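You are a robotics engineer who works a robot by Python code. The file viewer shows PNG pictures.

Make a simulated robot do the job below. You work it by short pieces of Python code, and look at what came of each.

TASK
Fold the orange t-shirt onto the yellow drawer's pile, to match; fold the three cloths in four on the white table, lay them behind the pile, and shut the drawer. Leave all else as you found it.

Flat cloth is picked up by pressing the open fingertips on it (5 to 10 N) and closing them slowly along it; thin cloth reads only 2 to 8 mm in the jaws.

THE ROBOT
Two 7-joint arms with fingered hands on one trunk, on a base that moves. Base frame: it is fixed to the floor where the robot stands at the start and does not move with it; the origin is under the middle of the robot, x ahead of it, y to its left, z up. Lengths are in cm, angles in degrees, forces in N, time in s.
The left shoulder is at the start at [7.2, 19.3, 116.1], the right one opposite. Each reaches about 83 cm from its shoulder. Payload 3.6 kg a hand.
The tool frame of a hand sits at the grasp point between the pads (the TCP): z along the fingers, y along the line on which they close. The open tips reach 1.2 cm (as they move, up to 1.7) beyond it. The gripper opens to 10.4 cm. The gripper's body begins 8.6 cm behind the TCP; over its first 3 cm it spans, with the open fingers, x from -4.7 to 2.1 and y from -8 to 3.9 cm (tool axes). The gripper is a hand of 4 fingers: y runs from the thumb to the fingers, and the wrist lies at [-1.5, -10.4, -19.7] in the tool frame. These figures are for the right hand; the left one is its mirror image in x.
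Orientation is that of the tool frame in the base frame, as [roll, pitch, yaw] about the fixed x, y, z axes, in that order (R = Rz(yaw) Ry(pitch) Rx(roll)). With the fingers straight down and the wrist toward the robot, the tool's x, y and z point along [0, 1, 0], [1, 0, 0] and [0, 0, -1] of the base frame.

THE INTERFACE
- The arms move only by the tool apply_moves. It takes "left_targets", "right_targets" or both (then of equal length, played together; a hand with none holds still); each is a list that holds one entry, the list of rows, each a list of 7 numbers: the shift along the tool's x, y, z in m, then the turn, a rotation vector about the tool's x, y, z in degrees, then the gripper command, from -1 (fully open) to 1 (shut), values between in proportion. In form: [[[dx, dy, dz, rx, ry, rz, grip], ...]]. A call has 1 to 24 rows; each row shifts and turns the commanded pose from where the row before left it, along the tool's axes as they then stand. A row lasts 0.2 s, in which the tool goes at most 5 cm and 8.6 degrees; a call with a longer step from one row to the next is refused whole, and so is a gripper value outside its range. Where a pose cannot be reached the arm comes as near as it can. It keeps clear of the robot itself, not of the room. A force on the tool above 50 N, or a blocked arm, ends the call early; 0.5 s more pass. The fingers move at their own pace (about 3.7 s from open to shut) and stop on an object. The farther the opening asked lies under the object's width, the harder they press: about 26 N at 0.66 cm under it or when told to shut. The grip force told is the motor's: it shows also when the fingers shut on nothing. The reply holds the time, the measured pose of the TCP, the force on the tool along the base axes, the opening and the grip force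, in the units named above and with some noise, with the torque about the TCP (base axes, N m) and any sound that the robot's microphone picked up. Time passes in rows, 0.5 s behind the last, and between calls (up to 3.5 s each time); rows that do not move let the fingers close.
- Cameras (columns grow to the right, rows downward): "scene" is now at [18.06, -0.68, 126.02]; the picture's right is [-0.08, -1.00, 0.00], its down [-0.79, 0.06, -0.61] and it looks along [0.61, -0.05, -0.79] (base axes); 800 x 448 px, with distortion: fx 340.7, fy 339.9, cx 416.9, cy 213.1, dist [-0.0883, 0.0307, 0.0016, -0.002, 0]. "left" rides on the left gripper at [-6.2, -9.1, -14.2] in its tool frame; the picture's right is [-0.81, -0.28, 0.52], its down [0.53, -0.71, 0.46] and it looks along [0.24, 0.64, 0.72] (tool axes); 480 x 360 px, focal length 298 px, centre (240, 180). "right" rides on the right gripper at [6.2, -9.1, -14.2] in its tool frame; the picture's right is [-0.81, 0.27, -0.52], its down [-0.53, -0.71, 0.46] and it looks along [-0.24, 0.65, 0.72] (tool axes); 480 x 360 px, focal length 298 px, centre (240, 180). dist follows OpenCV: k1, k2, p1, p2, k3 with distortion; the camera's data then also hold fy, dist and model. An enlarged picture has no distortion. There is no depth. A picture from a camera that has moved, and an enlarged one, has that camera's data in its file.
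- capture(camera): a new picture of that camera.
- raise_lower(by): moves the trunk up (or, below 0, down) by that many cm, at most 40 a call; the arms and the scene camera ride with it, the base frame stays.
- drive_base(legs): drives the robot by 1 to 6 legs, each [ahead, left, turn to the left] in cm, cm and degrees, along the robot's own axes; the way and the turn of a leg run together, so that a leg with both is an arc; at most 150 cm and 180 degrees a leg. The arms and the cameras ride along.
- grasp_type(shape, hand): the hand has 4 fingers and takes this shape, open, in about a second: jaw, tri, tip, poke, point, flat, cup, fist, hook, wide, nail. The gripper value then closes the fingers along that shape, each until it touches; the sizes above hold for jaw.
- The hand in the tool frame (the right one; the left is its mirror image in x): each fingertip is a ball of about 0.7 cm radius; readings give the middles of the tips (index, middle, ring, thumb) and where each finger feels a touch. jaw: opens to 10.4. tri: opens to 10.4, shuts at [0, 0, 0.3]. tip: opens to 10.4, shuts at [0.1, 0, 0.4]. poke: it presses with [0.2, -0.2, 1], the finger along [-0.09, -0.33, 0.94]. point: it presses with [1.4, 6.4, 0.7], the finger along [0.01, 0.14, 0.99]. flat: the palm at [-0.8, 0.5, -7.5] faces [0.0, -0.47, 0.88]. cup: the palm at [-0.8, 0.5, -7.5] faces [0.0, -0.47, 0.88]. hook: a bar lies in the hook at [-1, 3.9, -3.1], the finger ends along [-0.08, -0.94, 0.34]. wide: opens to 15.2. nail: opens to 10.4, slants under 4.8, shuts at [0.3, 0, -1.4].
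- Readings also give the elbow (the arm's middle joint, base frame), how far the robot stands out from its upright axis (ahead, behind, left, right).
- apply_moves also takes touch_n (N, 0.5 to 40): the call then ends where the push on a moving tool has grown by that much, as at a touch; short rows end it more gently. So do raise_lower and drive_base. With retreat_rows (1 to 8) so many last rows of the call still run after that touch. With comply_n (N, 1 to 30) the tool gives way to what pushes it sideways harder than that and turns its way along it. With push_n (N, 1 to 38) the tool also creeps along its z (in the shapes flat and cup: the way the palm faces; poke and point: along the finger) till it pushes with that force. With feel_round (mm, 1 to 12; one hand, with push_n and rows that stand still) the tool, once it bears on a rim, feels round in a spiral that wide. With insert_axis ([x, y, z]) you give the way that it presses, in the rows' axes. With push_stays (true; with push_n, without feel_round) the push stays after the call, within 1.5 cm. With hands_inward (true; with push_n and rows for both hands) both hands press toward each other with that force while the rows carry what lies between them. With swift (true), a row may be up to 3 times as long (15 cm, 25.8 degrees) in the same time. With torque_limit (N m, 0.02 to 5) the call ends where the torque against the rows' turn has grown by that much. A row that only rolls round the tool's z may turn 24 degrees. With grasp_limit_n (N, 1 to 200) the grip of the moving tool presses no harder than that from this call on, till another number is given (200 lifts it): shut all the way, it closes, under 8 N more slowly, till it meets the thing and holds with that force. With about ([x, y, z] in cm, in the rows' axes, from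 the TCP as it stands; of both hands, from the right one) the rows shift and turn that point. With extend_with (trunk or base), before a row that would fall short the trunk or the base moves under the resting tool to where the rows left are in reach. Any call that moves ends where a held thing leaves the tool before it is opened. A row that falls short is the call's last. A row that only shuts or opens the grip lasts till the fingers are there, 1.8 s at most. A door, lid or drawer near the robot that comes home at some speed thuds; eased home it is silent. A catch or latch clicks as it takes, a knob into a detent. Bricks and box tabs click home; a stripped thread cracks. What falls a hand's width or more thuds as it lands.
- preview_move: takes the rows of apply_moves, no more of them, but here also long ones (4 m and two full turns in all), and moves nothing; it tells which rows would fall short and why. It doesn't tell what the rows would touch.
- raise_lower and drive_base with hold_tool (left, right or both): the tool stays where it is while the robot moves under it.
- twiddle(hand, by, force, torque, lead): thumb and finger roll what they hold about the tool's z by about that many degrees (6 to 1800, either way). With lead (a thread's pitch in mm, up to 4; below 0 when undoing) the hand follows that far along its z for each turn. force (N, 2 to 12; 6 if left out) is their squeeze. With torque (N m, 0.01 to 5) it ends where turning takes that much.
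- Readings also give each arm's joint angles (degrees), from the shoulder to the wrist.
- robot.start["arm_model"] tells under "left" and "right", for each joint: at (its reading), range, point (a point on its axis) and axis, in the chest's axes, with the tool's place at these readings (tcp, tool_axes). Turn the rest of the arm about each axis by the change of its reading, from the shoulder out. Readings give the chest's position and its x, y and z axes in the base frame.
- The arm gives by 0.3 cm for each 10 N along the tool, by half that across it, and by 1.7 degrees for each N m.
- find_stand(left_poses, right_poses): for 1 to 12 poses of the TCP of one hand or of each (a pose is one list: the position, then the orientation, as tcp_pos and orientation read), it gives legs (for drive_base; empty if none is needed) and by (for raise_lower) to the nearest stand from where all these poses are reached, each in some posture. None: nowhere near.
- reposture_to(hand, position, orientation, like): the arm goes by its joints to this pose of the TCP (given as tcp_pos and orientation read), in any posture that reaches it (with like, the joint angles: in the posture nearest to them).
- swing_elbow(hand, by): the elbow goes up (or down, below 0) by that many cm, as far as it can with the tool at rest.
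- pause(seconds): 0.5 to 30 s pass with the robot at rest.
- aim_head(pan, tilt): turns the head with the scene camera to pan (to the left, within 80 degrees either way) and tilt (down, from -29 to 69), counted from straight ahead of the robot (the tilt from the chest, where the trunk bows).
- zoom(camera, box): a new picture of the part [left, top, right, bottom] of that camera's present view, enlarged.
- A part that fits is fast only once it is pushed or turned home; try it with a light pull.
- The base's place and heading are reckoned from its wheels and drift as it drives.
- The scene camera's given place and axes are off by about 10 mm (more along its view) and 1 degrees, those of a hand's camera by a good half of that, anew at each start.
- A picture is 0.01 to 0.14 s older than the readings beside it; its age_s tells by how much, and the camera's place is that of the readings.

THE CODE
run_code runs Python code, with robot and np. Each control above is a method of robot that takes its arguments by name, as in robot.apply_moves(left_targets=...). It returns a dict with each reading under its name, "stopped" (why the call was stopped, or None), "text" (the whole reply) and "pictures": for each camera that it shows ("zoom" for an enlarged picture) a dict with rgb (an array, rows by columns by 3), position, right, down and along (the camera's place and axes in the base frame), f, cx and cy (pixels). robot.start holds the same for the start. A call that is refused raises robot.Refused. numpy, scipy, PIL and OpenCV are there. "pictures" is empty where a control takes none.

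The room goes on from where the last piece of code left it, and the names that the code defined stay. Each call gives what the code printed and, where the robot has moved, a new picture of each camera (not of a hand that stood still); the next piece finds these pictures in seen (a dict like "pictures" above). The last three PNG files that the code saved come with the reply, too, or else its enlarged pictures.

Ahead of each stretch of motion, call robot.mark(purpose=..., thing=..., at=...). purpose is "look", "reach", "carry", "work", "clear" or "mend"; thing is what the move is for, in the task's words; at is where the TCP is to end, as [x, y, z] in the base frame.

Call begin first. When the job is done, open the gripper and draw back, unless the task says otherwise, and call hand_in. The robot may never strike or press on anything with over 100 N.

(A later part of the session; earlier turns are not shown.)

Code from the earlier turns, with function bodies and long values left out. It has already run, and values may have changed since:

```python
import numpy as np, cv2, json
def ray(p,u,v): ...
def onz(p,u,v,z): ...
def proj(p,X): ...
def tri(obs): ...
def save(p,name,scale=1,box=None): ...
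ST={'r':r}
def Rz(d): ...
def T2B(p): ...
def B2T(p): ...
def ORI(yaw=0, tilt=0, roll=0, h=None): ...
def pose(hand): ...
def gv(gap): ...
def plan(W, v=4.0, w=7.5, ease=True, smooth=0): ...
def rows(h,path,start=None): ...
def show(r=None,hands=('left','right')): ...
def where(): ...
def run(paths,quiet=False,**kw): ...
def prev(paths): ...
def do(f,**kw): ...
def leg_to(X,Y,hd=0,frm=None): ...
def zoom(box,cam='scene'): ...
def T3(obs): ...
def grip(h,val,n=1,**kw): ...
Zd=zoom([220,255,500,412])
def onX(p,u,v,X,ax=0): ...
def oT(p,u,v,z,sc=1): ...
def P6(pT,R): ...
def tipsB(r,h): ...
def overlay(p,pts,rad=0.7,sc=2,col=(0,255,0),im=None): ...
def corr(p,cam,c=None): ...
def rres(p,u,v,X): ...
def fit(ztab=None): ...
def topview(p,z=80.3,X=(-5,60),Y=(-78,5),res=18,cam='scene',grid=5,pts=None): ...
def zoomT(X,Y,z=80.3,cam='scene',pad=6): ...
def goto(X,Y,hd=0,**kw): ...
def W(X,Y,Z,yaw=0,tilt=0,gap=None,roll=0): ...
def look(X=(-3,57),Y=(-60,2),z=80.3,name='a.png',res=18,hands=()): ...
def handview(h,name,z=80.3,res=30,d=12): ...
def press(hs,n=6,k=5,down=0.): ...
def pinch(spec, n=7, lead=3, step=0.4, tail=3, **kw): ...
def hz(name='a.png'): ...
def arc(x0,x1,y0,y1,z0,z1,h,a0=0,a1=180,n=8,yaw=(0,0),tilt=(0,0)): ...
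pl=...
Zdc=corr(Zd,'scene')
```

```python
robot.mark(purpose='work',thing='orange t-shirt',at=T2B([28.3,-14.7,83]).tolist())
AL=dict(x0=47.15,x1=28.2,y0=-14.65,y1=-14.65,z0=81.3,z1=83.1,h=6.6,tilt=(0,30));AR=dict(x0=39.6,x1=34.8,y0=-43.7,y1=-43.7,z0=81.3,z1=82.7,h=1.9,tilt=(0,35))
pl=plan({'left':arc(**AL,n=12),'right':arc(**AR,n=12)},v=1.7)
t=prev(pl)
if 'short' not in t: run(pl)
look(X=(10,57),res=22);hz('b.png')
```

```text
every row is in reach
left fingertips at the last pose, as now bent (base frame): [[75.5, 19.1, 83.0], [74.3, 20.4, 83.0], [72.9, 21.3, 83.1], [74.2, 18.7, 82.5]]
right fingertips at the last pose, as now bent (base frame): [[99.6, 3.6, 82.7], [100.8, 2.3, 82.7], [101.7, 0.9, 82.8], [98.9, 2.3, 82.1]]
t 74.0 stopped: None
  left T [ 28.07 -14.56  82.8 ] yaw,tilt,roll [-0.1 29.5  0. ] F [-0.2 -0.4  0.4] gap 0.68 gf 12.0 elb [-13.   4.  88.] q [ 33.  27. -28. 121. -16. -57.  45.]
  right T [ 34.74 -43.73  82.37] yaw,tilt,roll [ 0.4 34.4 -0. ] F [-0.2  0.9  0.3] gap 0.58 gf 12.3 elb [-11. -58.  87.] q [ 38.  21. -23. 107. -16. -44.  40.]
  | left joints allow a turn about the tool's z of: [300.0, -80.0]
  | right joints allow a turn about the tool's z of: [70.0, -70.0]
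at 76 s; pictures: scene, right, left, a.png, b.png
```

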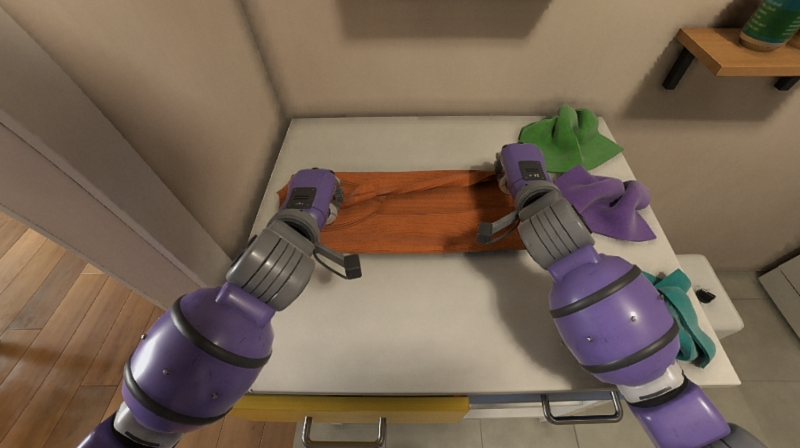

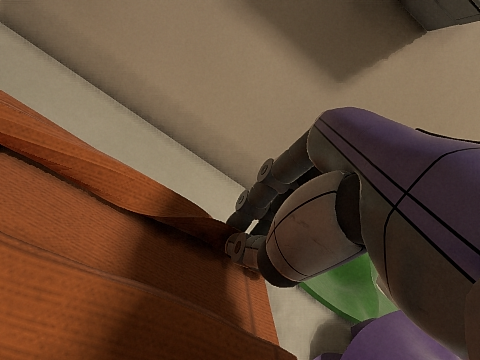

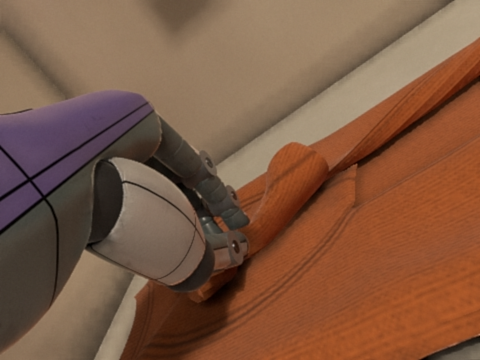

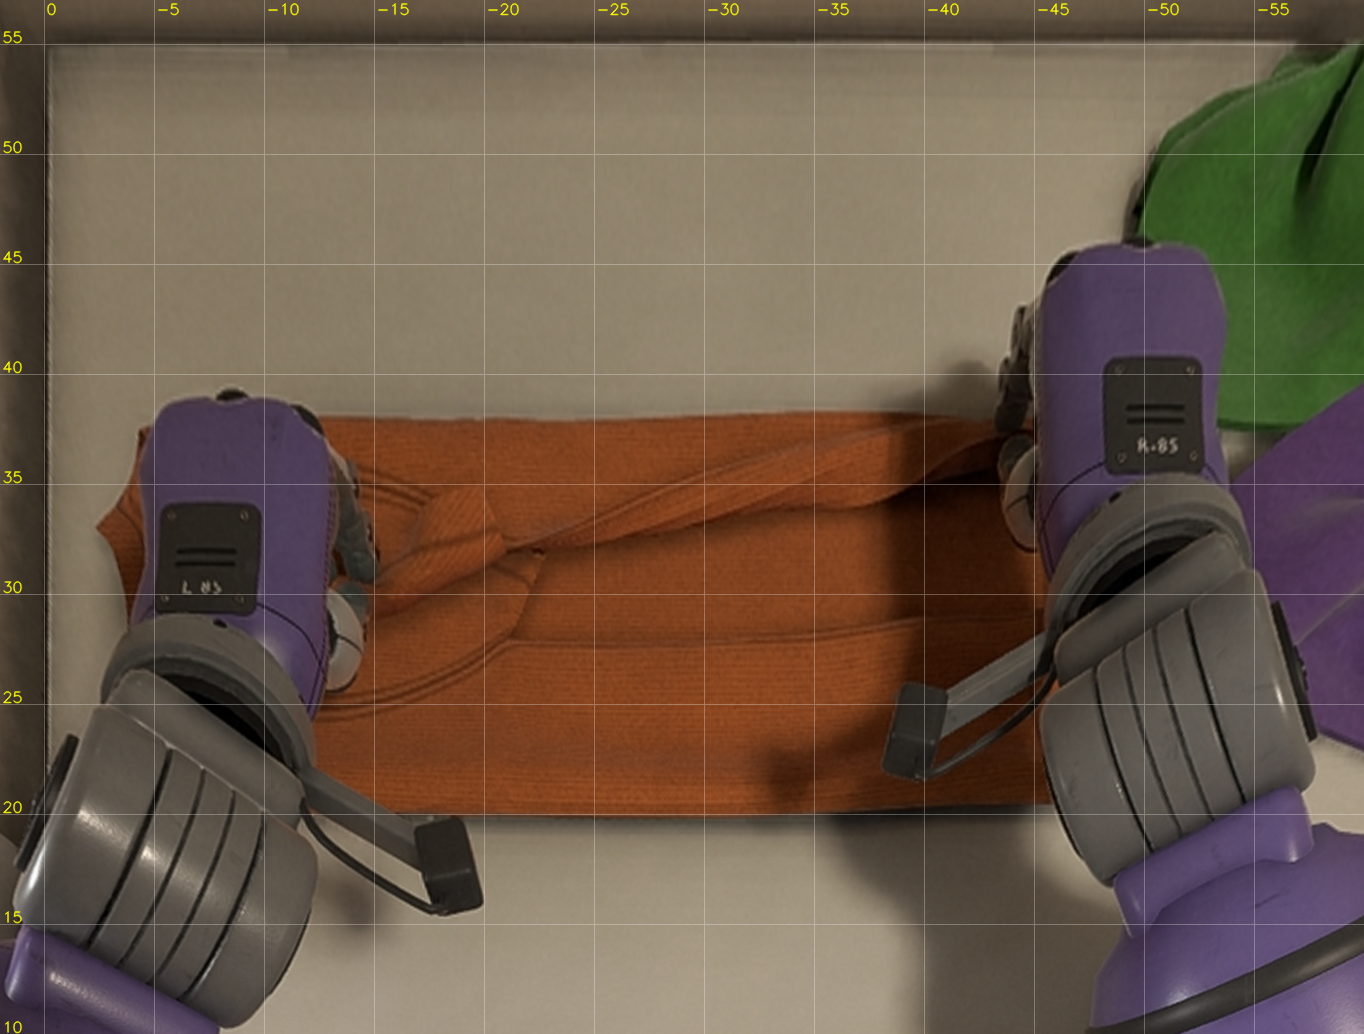

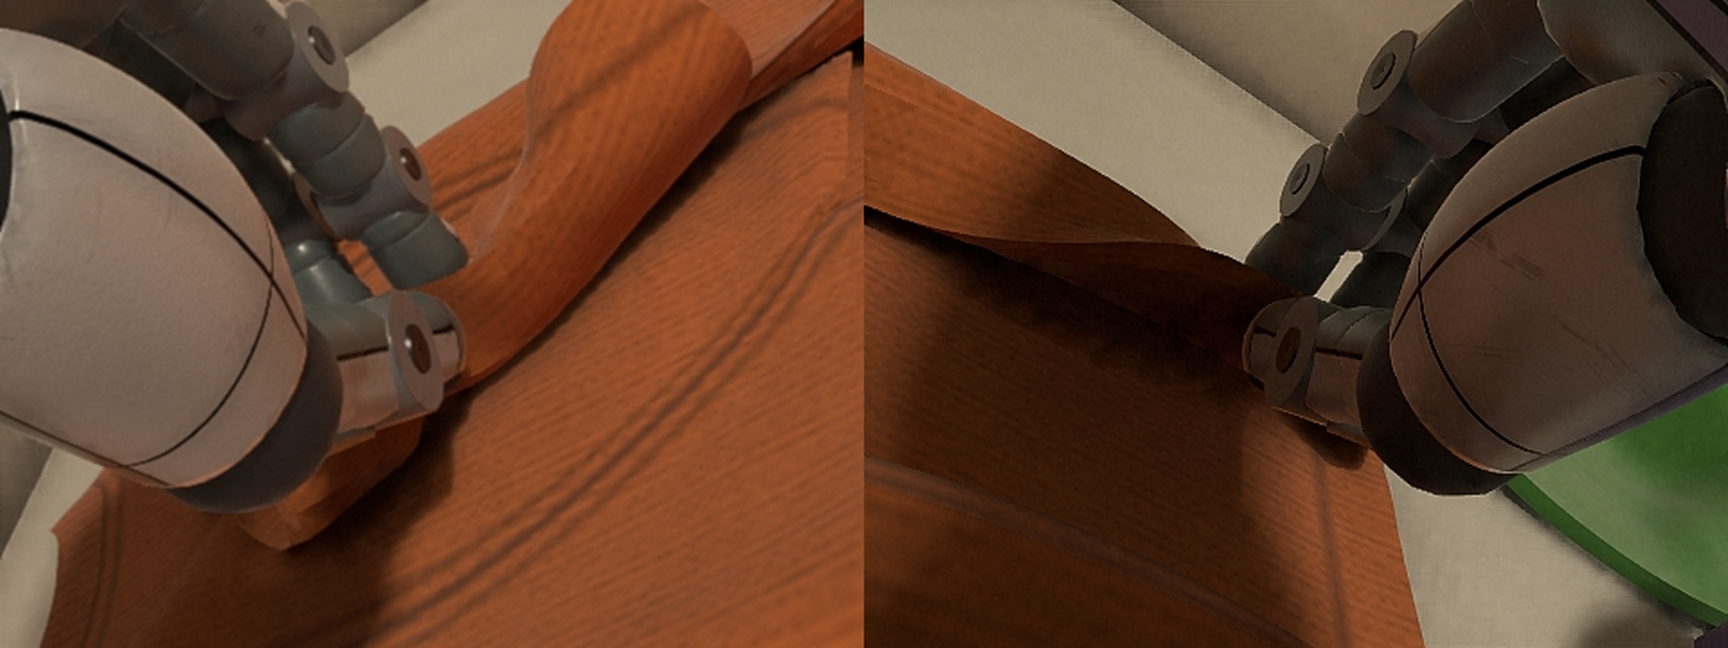

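```python
robot.mark(purpose='clear',thing='orange t-shirt',at=T2B([21,-14.7,87]).tolist())
Lw=[W(27.9,-14.7,82.9,0,24,1.4),W(27.6,-14.8,82.9,0,17,2.0),W(27.2,-14.9,82.8,0,10,2.4),W(26.6,-15,82.6,0,3,2.4),W(25.7,-15,82.5,0,-3,2.4),W(24.6,-15,82.55,0,-8,2.4),W(23.5,-15,82.6,0,-10,2.4),W(22.4,-15,82.7,0,-10,2.4),W(21.5,-15,83.3,0,-8,2.4),W(21,-15,84.6,0,-4,2.4),W(21,-15,86,0,0,2.4),W(21,-15,87,0,0,2.4)]
Rw=[W(34.6,-43.7,82.5,0,28,1.4),W(34.3,-43.7,82.6,0,21,2.0),W(33.9,-43.7,82.6,0,14,2.4),W(33.3,-43.7,82.5,0,7,2.4),W(32.5,-43.7,82.35,0,0,2.4),W(31.6,-43.7,82.3,0,-5,2.4),W(30.7,-43.7,82.3,0,-8,2.4),W(29.8,-43.7,82.4,0,-8,2.4),W(29,-43.7,83.2,0,-6,2.4),W(28.5,-43.7,84.6,0,-3,2.4),W(28.3,-43.7,86,0,0,2.4),W(28.3,-43.7,87,0,0,2.4)]
t=prev({'left':Lw,'right':Rw})
if 'short' not in t: run({'left':Lw,'right':Rw})
look(X=(10,50),res=24);
```

```text
every row is in reach
left fingertips at the last pose, as now bent (base frame): [[70.6, 14.0, 86.6], [69.4, 15.2, 86.8], [68.1, 16.1, 87.0], [69.3, 13.4, 86.9]]
right fingertips at the last pose, as now bent (base frame): [[94.9, -0.8, 86.6], [96.1, -2.2, 86.7], [96.8, -3.7, 87.0], [94.2, -2.1, 86.9]]
t 78.7 stopped: None
  left T [ 21.07 -14.99  87.03] yaw,tilt,roll [-0.  -0.   0.1] F [0.1 0.3 0.1] gap 2.4 gf 0.0 elb [-6.  3. 90.] q [  48.   26.  -26.  131.   14. -103.   37.]
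  right T [ 28.32 -43.7   86.97] yaw,tilt,roll [-0.1 -0.   0.3] F [ 0.3 -0.3  0.4] gap 2.4 gf 0.1 elb [ -2. -59.  92.] q [ 56.  24. -24. 115.  18. -96.  31.]
  | left joints allow a turn about the tool's z of: [240.0, -60.0]
  | right joints allow a turn about the tool's z of: [40.0, -210.0]
at 79 s; pictures: scene, right, left, a.png
```

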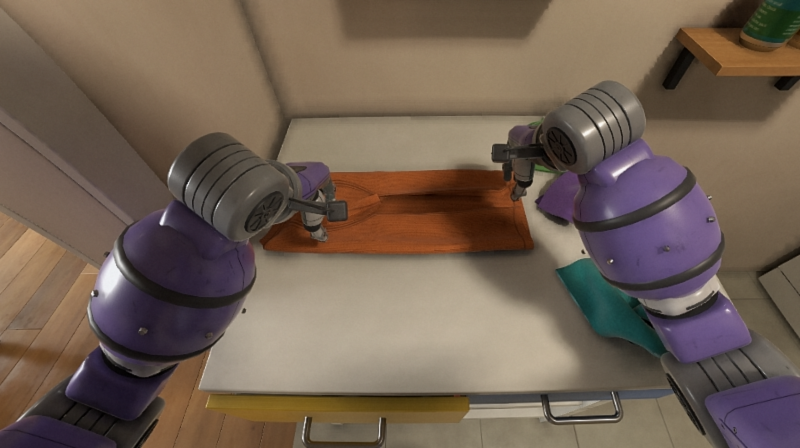

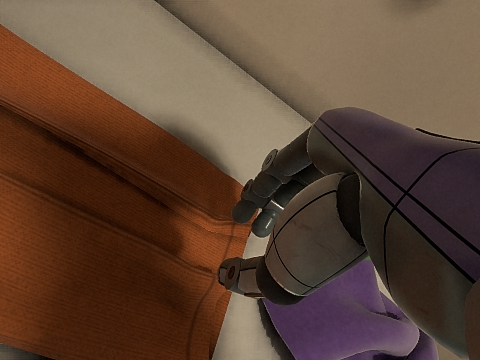

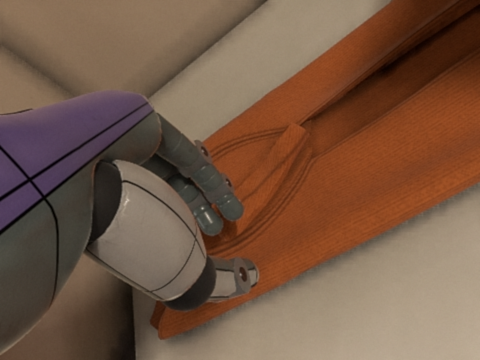

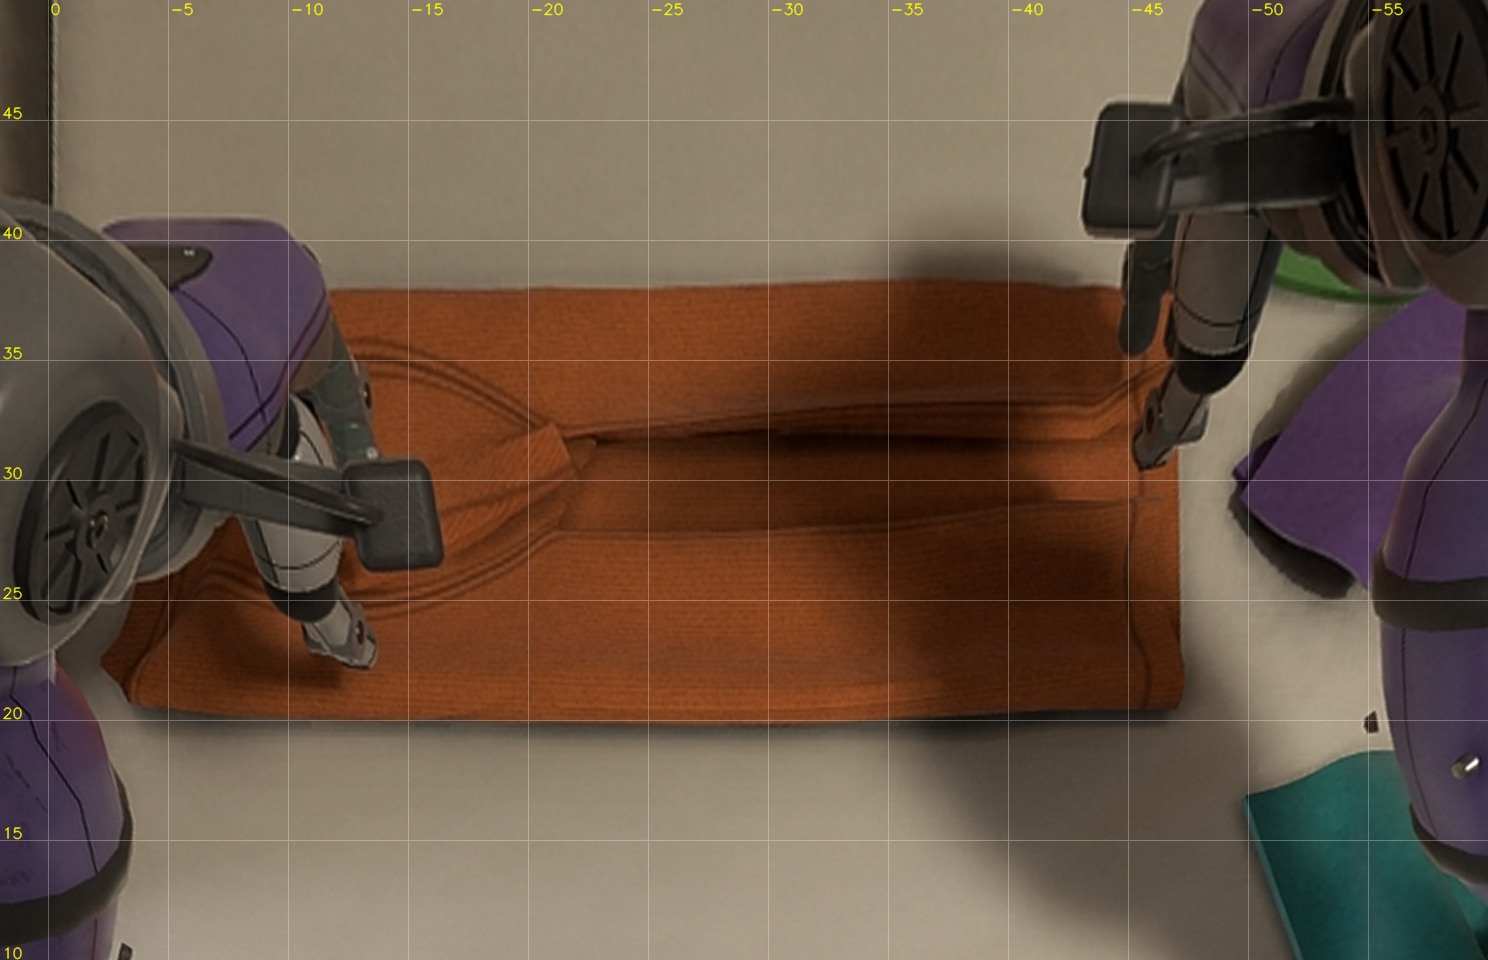

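```python
a=zoom([160,90,380,290],'left');save(a,'a.png',3)
b=zoom([0,60,300,300],'right');save(b,'b.png',2.5)
c=zoom([260,155,540,265]);save(c,'c.png',2)
```

```text
at 79 s; pictures: a.png, b.png, c.png
```

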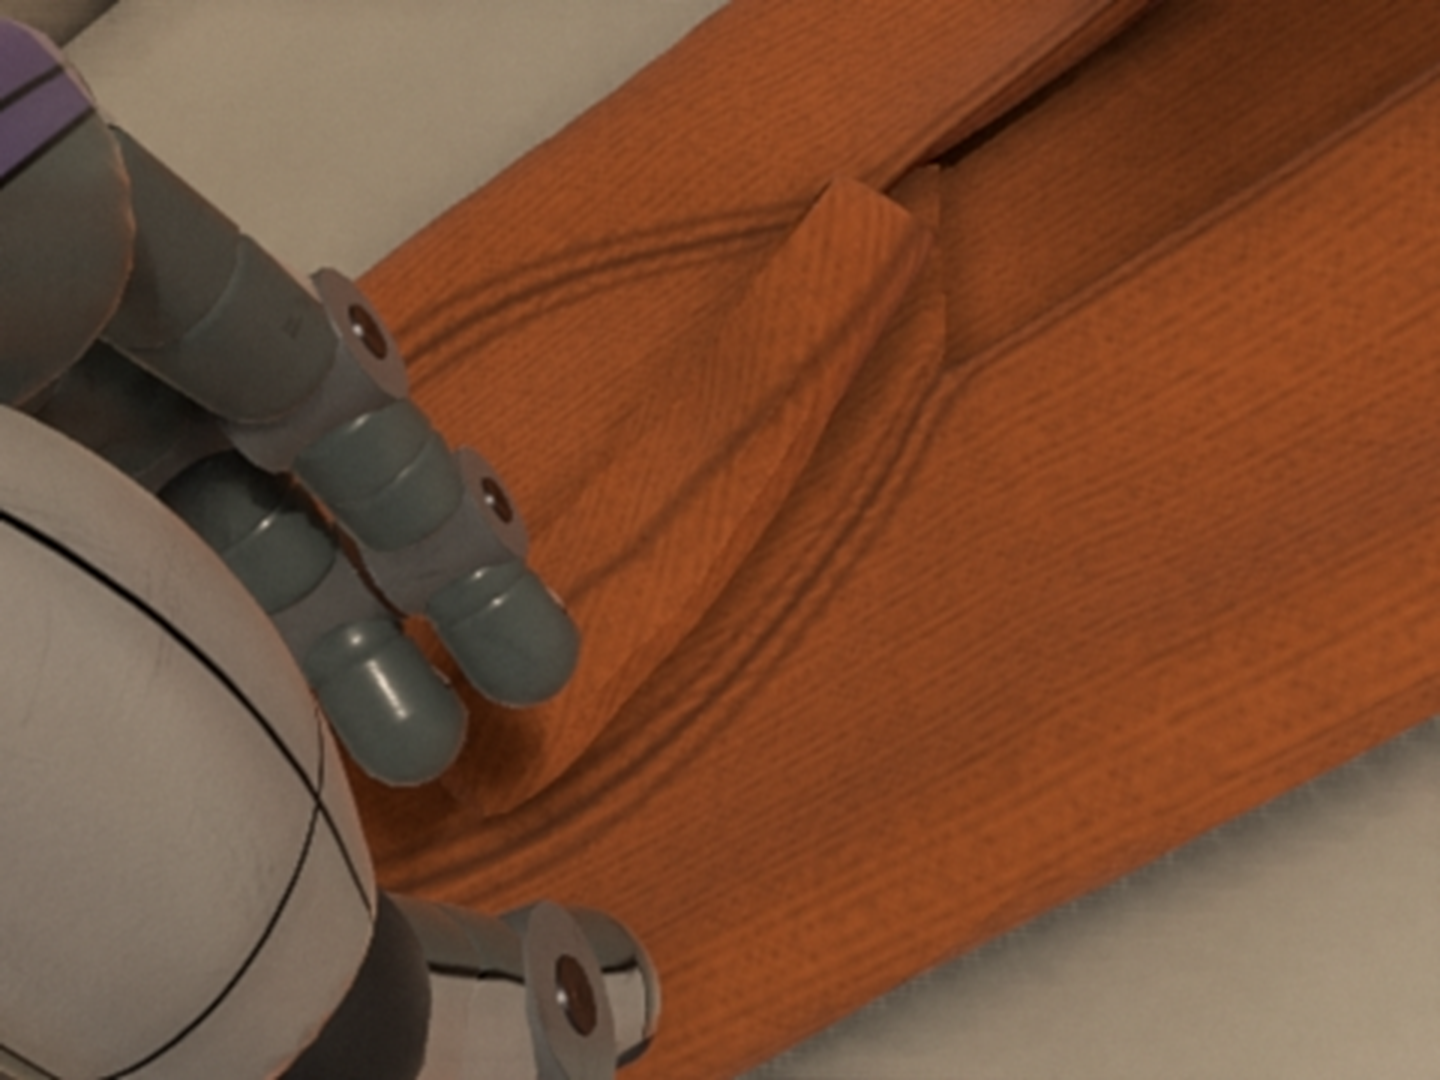

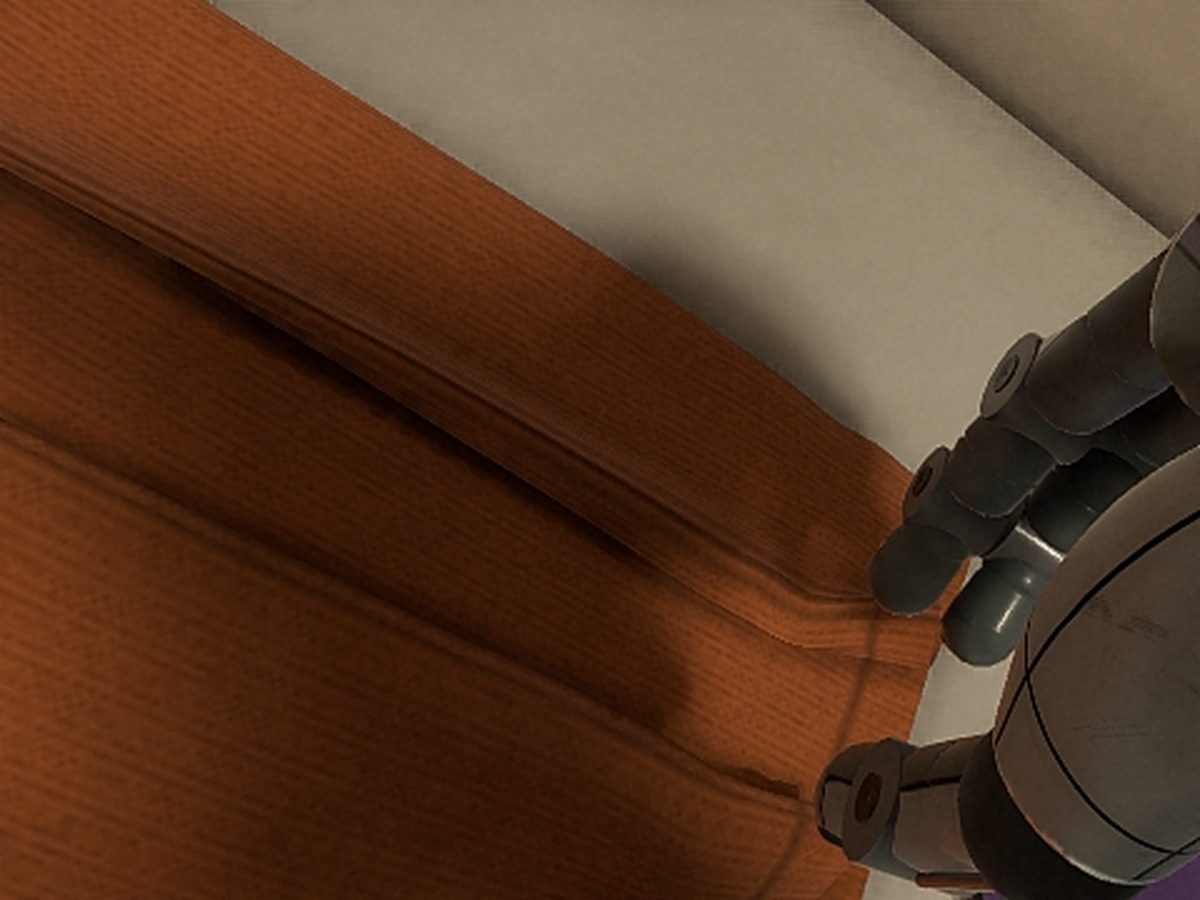

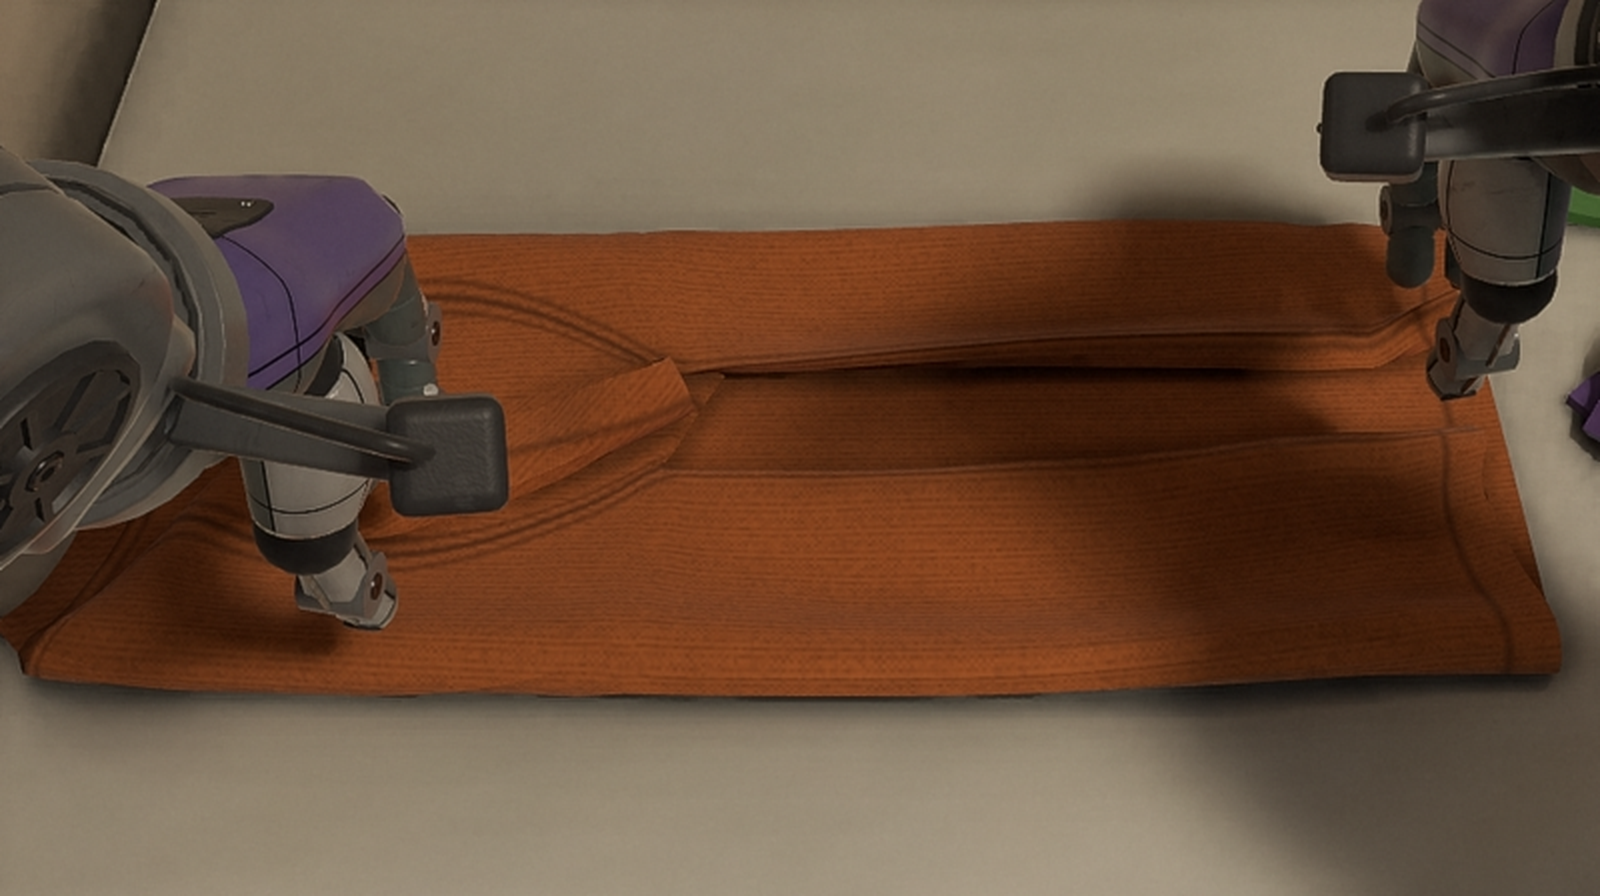

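```python
pl=plan({'left':[W(14,-12,88,0,25,3),W(11.5,-11,87,0,50,4.5)],'right':[W(28.5,-30,88,40,0,3),W(28.3,-7.6,85,90,0,4)]},smooth=2)
prev(pl)
A=arc(28.3,28.3,-9,-40,81.3,83.5,13,n=10,yaw=(90,90),tilt=(0,30))
prev({'right':[W(28.5,-30,88,40,0,3),W(28.3,-7.6,85,90,0,4),W(28.3,-7.6,81.3,90,0,4)]+[(a[0],a[1],1) for a in A]+[W(28.3,-46,83,90,-5,3)]})
```

```text
left hand would fall short: row 4, 5, 6, 7, 8, 9, 10, 11, 12, 13 (row 4: joint 4 at its end (1 is at the shoulder); short by 0.9 cm and 3.0 degrees; another posture of the arm reaches the last pose; with extend_with the robot looks for a place from which the rows are in reach)
left fingertips at the last pose, as now bent (base frame): [[61.4, 10.7, 88.2], [60.2, 11.9, 88.2], [58.9, 12.9, 88.5], [59.1, 9.3, 85.2]]
right fingertips at the last pose, as now bent (base frame): [[68.0, 25.1, 84.5], [69.3, 26.3, 84.6], [70.4, 27.4, 84.9], [71.1, 22.7, 84.6]]
every row is in reach
right fingertips at the last pose, as now bent (base frame): [[94.5, -2.7, 82.4], [95.7, -1.6, 82.5], [96.9, -0.4, 82.8], [97.6, -5.1, 82.9]]
at 79 s; pictures: scene
```

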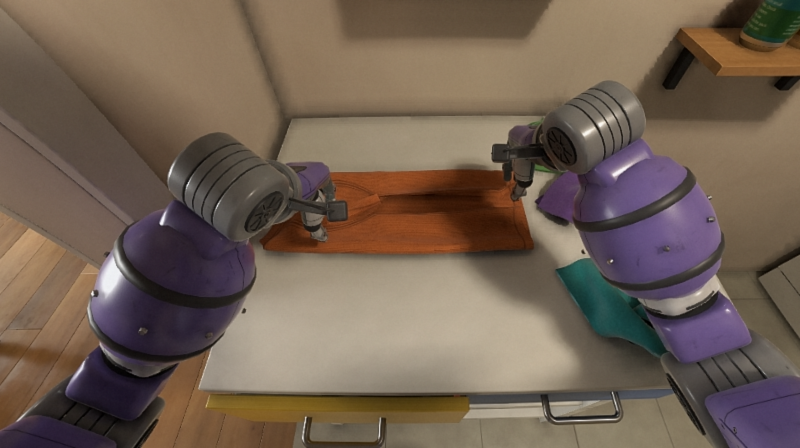

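```python
pl=plan({'left':[W(18,-10,86,0,20,3),W(14.5,-8,85,0,42,4.5)],'right':[W(28.5,-30,88,40,0,3),W(28.3,-7.8,84.5,90,0,4.2)]},smooth=2)
t=prev(pl)
if 'short' not in t:
    robot.mark(purpose='reach',thing='orange t-shirt',at=T2B([28.3,-7.8,81.4]).tolist())
    run(pl);look(X=(10,50),Y=(-50,2),res=24,hands=('right',));handview('right','b.png')
```

```text
every row is in reach
left fingertips at the last pose, as now bent (base frame): [[61.6, 15.1, 85.9], [60.5, 16.3, 85.9], [59.2, 17.3, 86.3], [59.0, 13.4, 83.3]]
right fingertips at the last pose, as now bent (base frame): [[68.2, 25.0, 84.0], [69.4, 26.2, 84.1], [70.6, 27.3, 84.4], [71.3, 22.6, 84.1]]
t 82.0 stopped: None
  left T [14.52 -7.98 84.93] yaw,tilt,roll [-0. 42. -0.] F [ 0.   0.  -0.1] gap 4.46 gf 0.0 elb [-33.   6.  93.] q [-10.  30.  -8. 140. -41. -32.  60.]
  right T [28.37 -7.79 84.34] yaw,tilt,roll [89.9 -0.3  0. ] F [ 0.1 -0.6  0. ] gap 4.16 gf 0.1 elb [ 10. -39. 104.] q [ 92. -12. -61.  47.  72. -67. -44.]
  | left joints allow a turn about the tool's z of: [70.0, -40.0]
  | right joints allow a turn about the tool's z of: [100.0, -10.0]
at 82 s; pictures: scene, right, left, a.png, b.png
```

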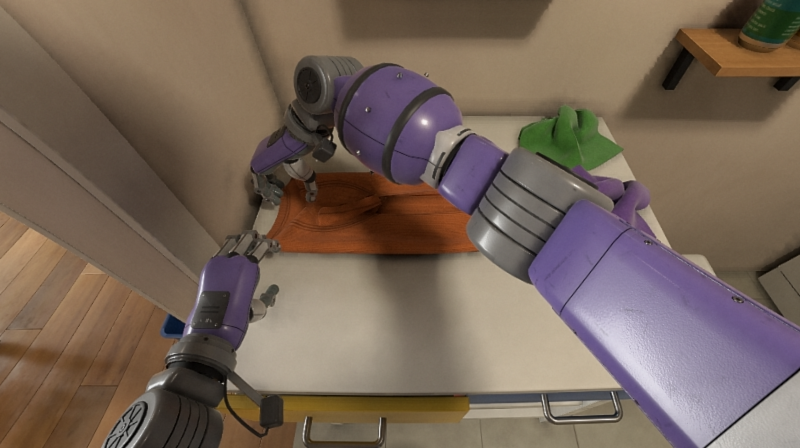

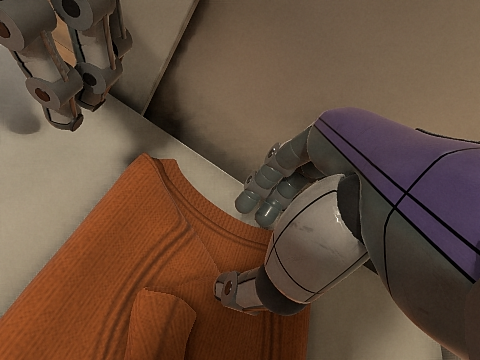

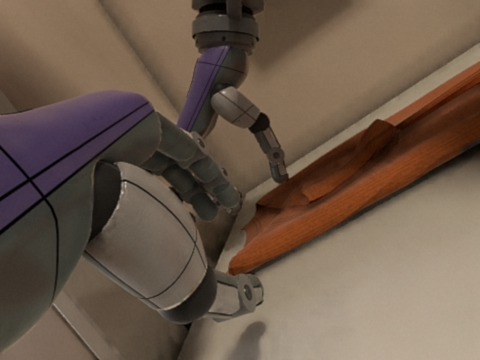

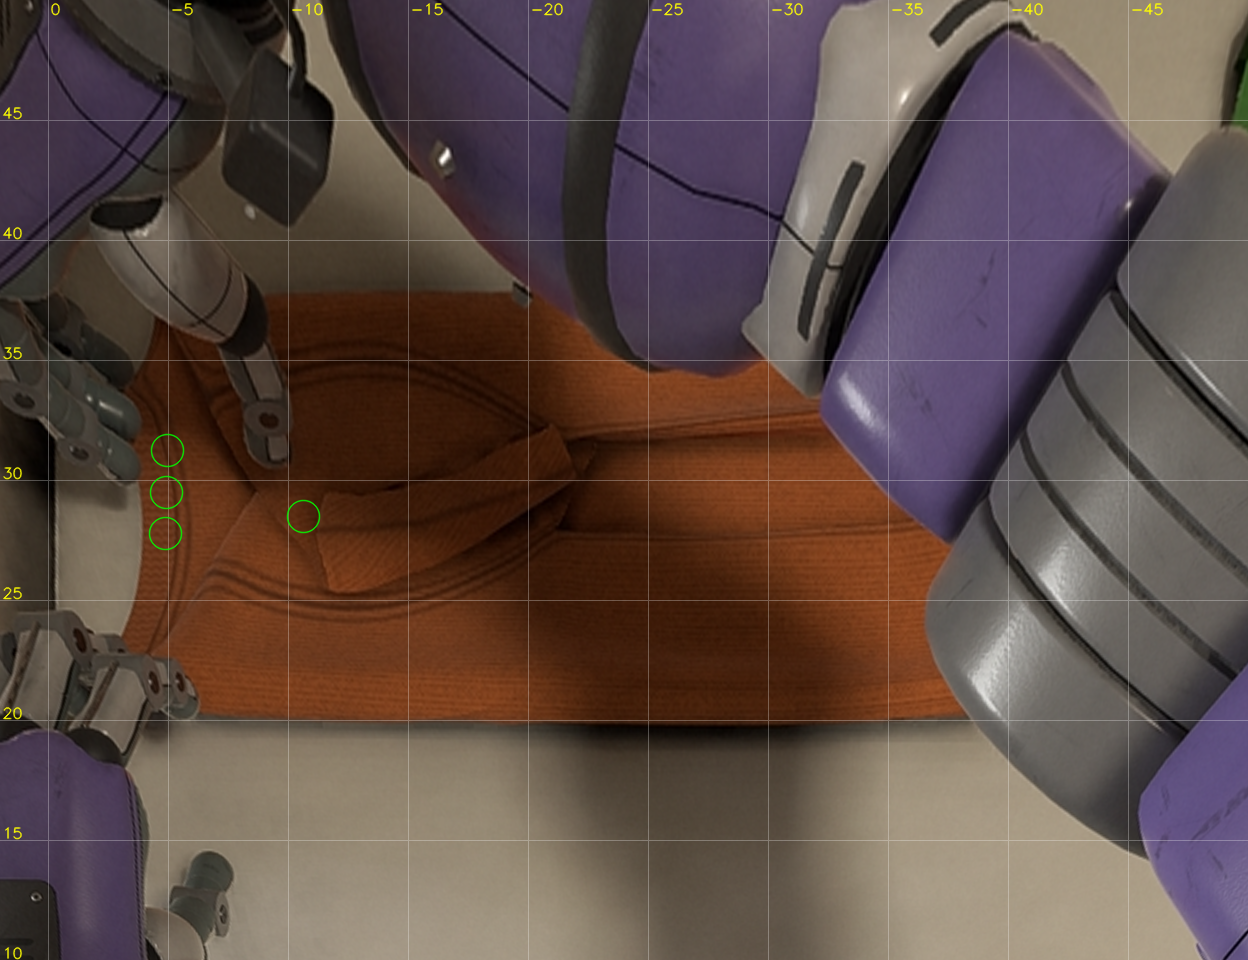

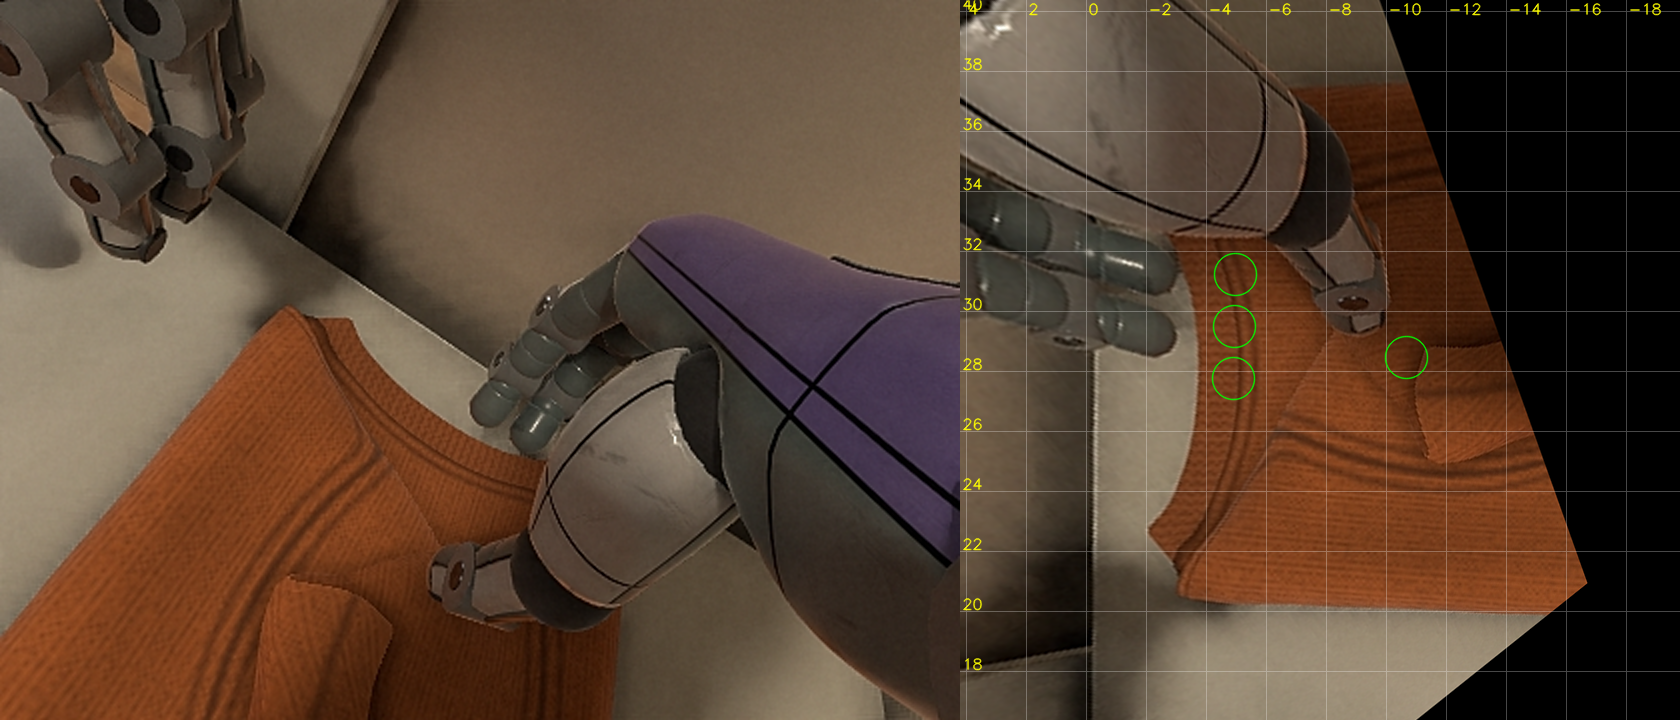

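```python
def WT(tip,X,Y,Z,yaw=0,tilt=0,gap=None,roll=0):
    R=ORI(yaw,tilt,roll);return (T2B([X,Y,Z])-R@np.array(tip),R,None if gap is None else (gv(gap) if gap>0 else 1.))
th=[0,-2.85,0.3]
robot.mark(purpose='work',thing='orange t-shirt',at=T2B([23.5,-14.5,85]).tolist())
pl=plan({'right':[WT(th,33,-17.5,85,90,18),WT(th,32.6,-18,81.95,90,18),WT(th,28,-17.5,81.85,90,18),WT(th,23.3,-16.5,82.2,90,18),WT(th,23,-15.5,85,90,14),W(28.0,-7.4,84,90,0)]},v=[3,1.5,1.2,1.2,2,3])
t=prev(pl)
if 'short' not in t:
    run(pl);look(X=(10,50),Y=(-50,2),res=24,hands=('right',));a=zoom([200,80,460,290],'left');save(a,'b.png',2.5)
```

```text
every row is in reach
right fingertips at the last pose, as now bent (base frame): [[67.0, 25.6, 83.7], [68.2, 26.8, 83.7], [69.5, 28.0, 84.1], [71.5, 22.0, 83.8]]
t 86.2 stopped: None
  right T [27.97 -7.39 84.02] yaw,tilt,roll [90.2  0.4  0. ] F [-0.1 -0.3  0.5] gap 4.16 gf 0.1 elb [ 11. -40. 106.] q [ 98. -10. -76.  47.  88. -59. -43.]
  | right joints allow a turn about the tool's z of: [100.0, -10.0]
at 86 s; pictures: scene, right, a.png, b.png
```

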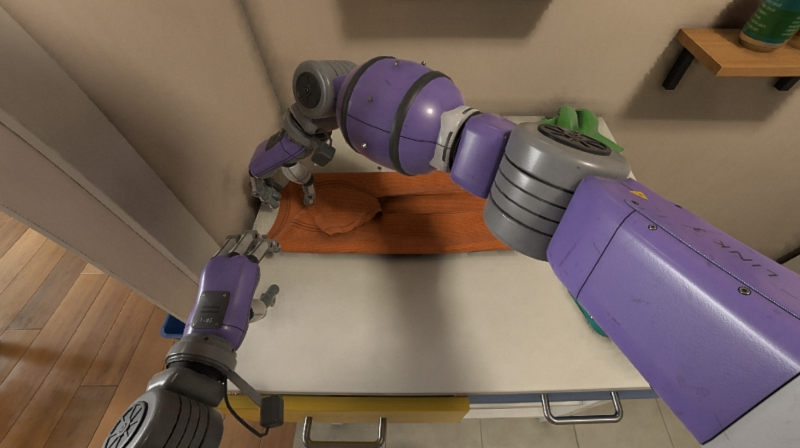

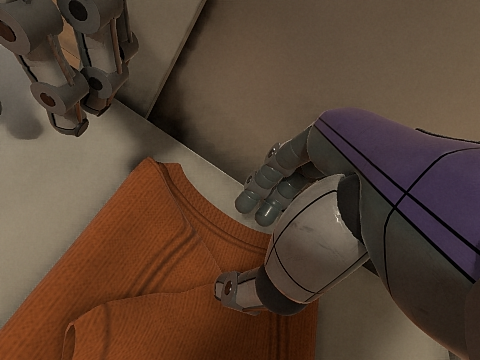

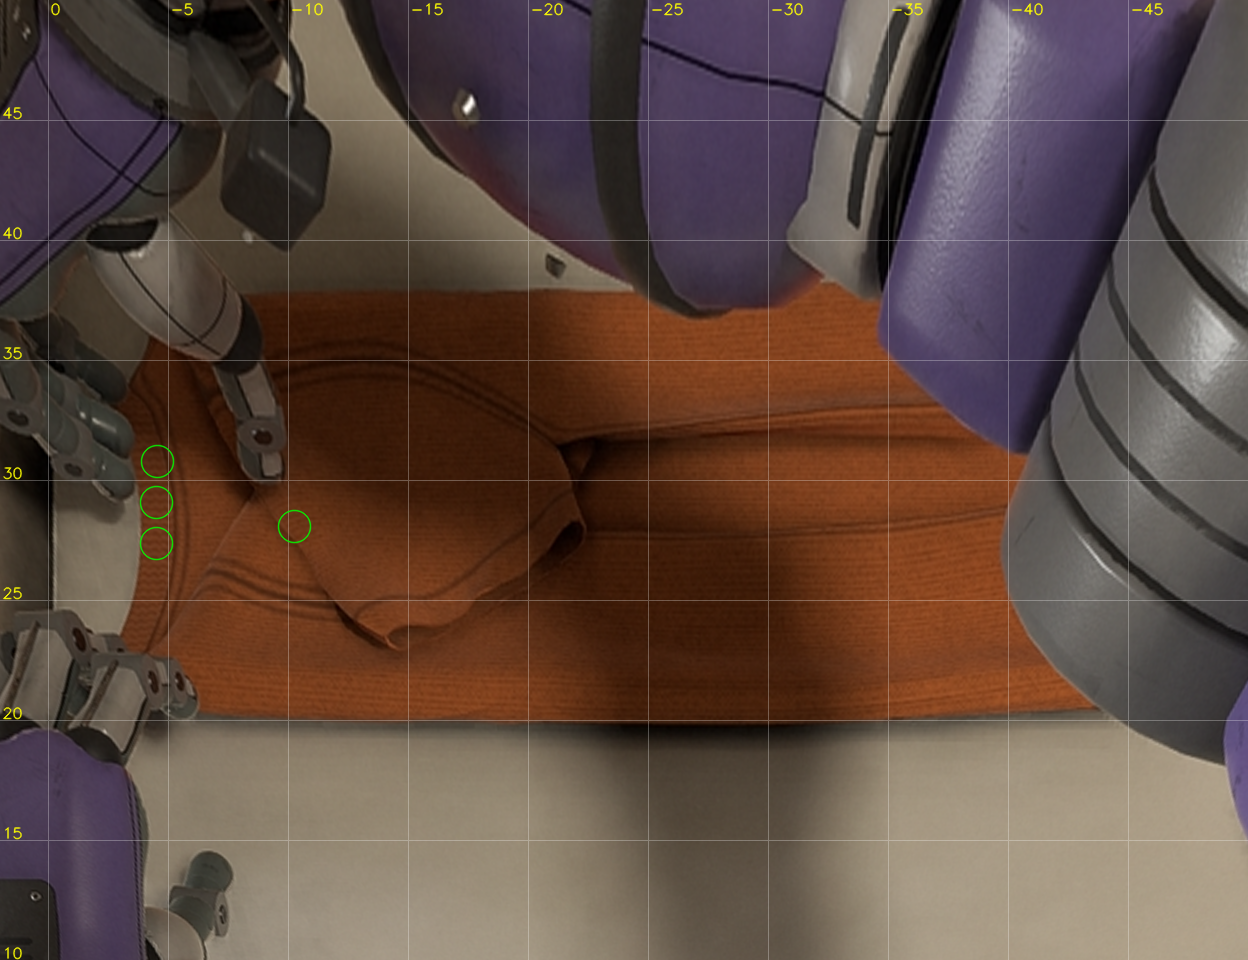

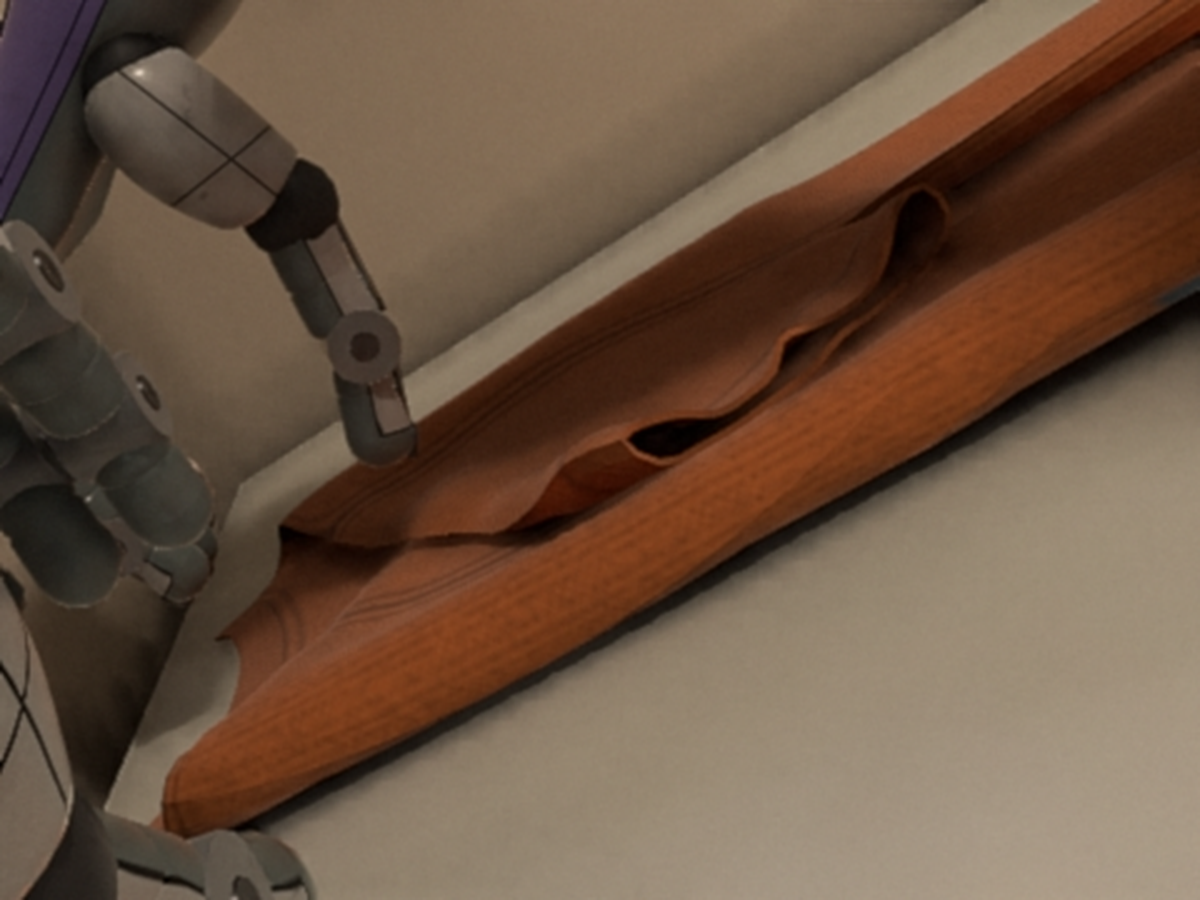

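```python
robot.mark(purpose='work',thing='orange t-shirt',at=T2B([28,-10,81.4]).tolist())
run(plan({'right':[W(28.2,-7.9,82.0,90,-2,4.7)]},v=1.0))
pinch({'right':(4.7,-0.55)},n=7,lead=5,grasp_limit_n=14)
print(ST['r']['right_fingertips']);look(X=(10,50),Y=(-50,2),res=24);a=zoom([200,80,460,290],'left');save(a,'b.png',2.5)
```

```text
t 87.4 stopped: None
  right T [28.22 -7.98 82.04] yaw,tilt,roll [89.7 -2.2 -0.1] F [ 0.1 -0.2  0.4] gap 4.62 gf 0.1 elb [ 11. -39. 106.] q [100. -11. -83.  43.  93. -56. -44.]
  | right joints allow a turn about the tool's z of: [100.0, -10.0]
t 91.3 stopped: None
  right T [ 28.16 -10.16  81.38] yaw,tilt,roll [89.7 -1.9 -0.2] F [0.9 1.8 7.2] gap 1.04 gf 14.0 elb [ 11. -42. 106.] q [ 98.  -6. -83.  49.  92. -56. -43.]
  | left_mean force: [-0.02, 0.1, 0.12]
  | right_mean force: [-1.1, 1.69, 7.62]
  | right joints allow a turn about the tool's z of: [110.0, -10.0]
[[0.57, 1.2, 0.4], [-1.14, 1.23, 0.29], [-2.83, 0.88, 0.06], [0.2, -0.52, -0.06]]
at 92 s; pictures: scene, right, a.png, b.png
```

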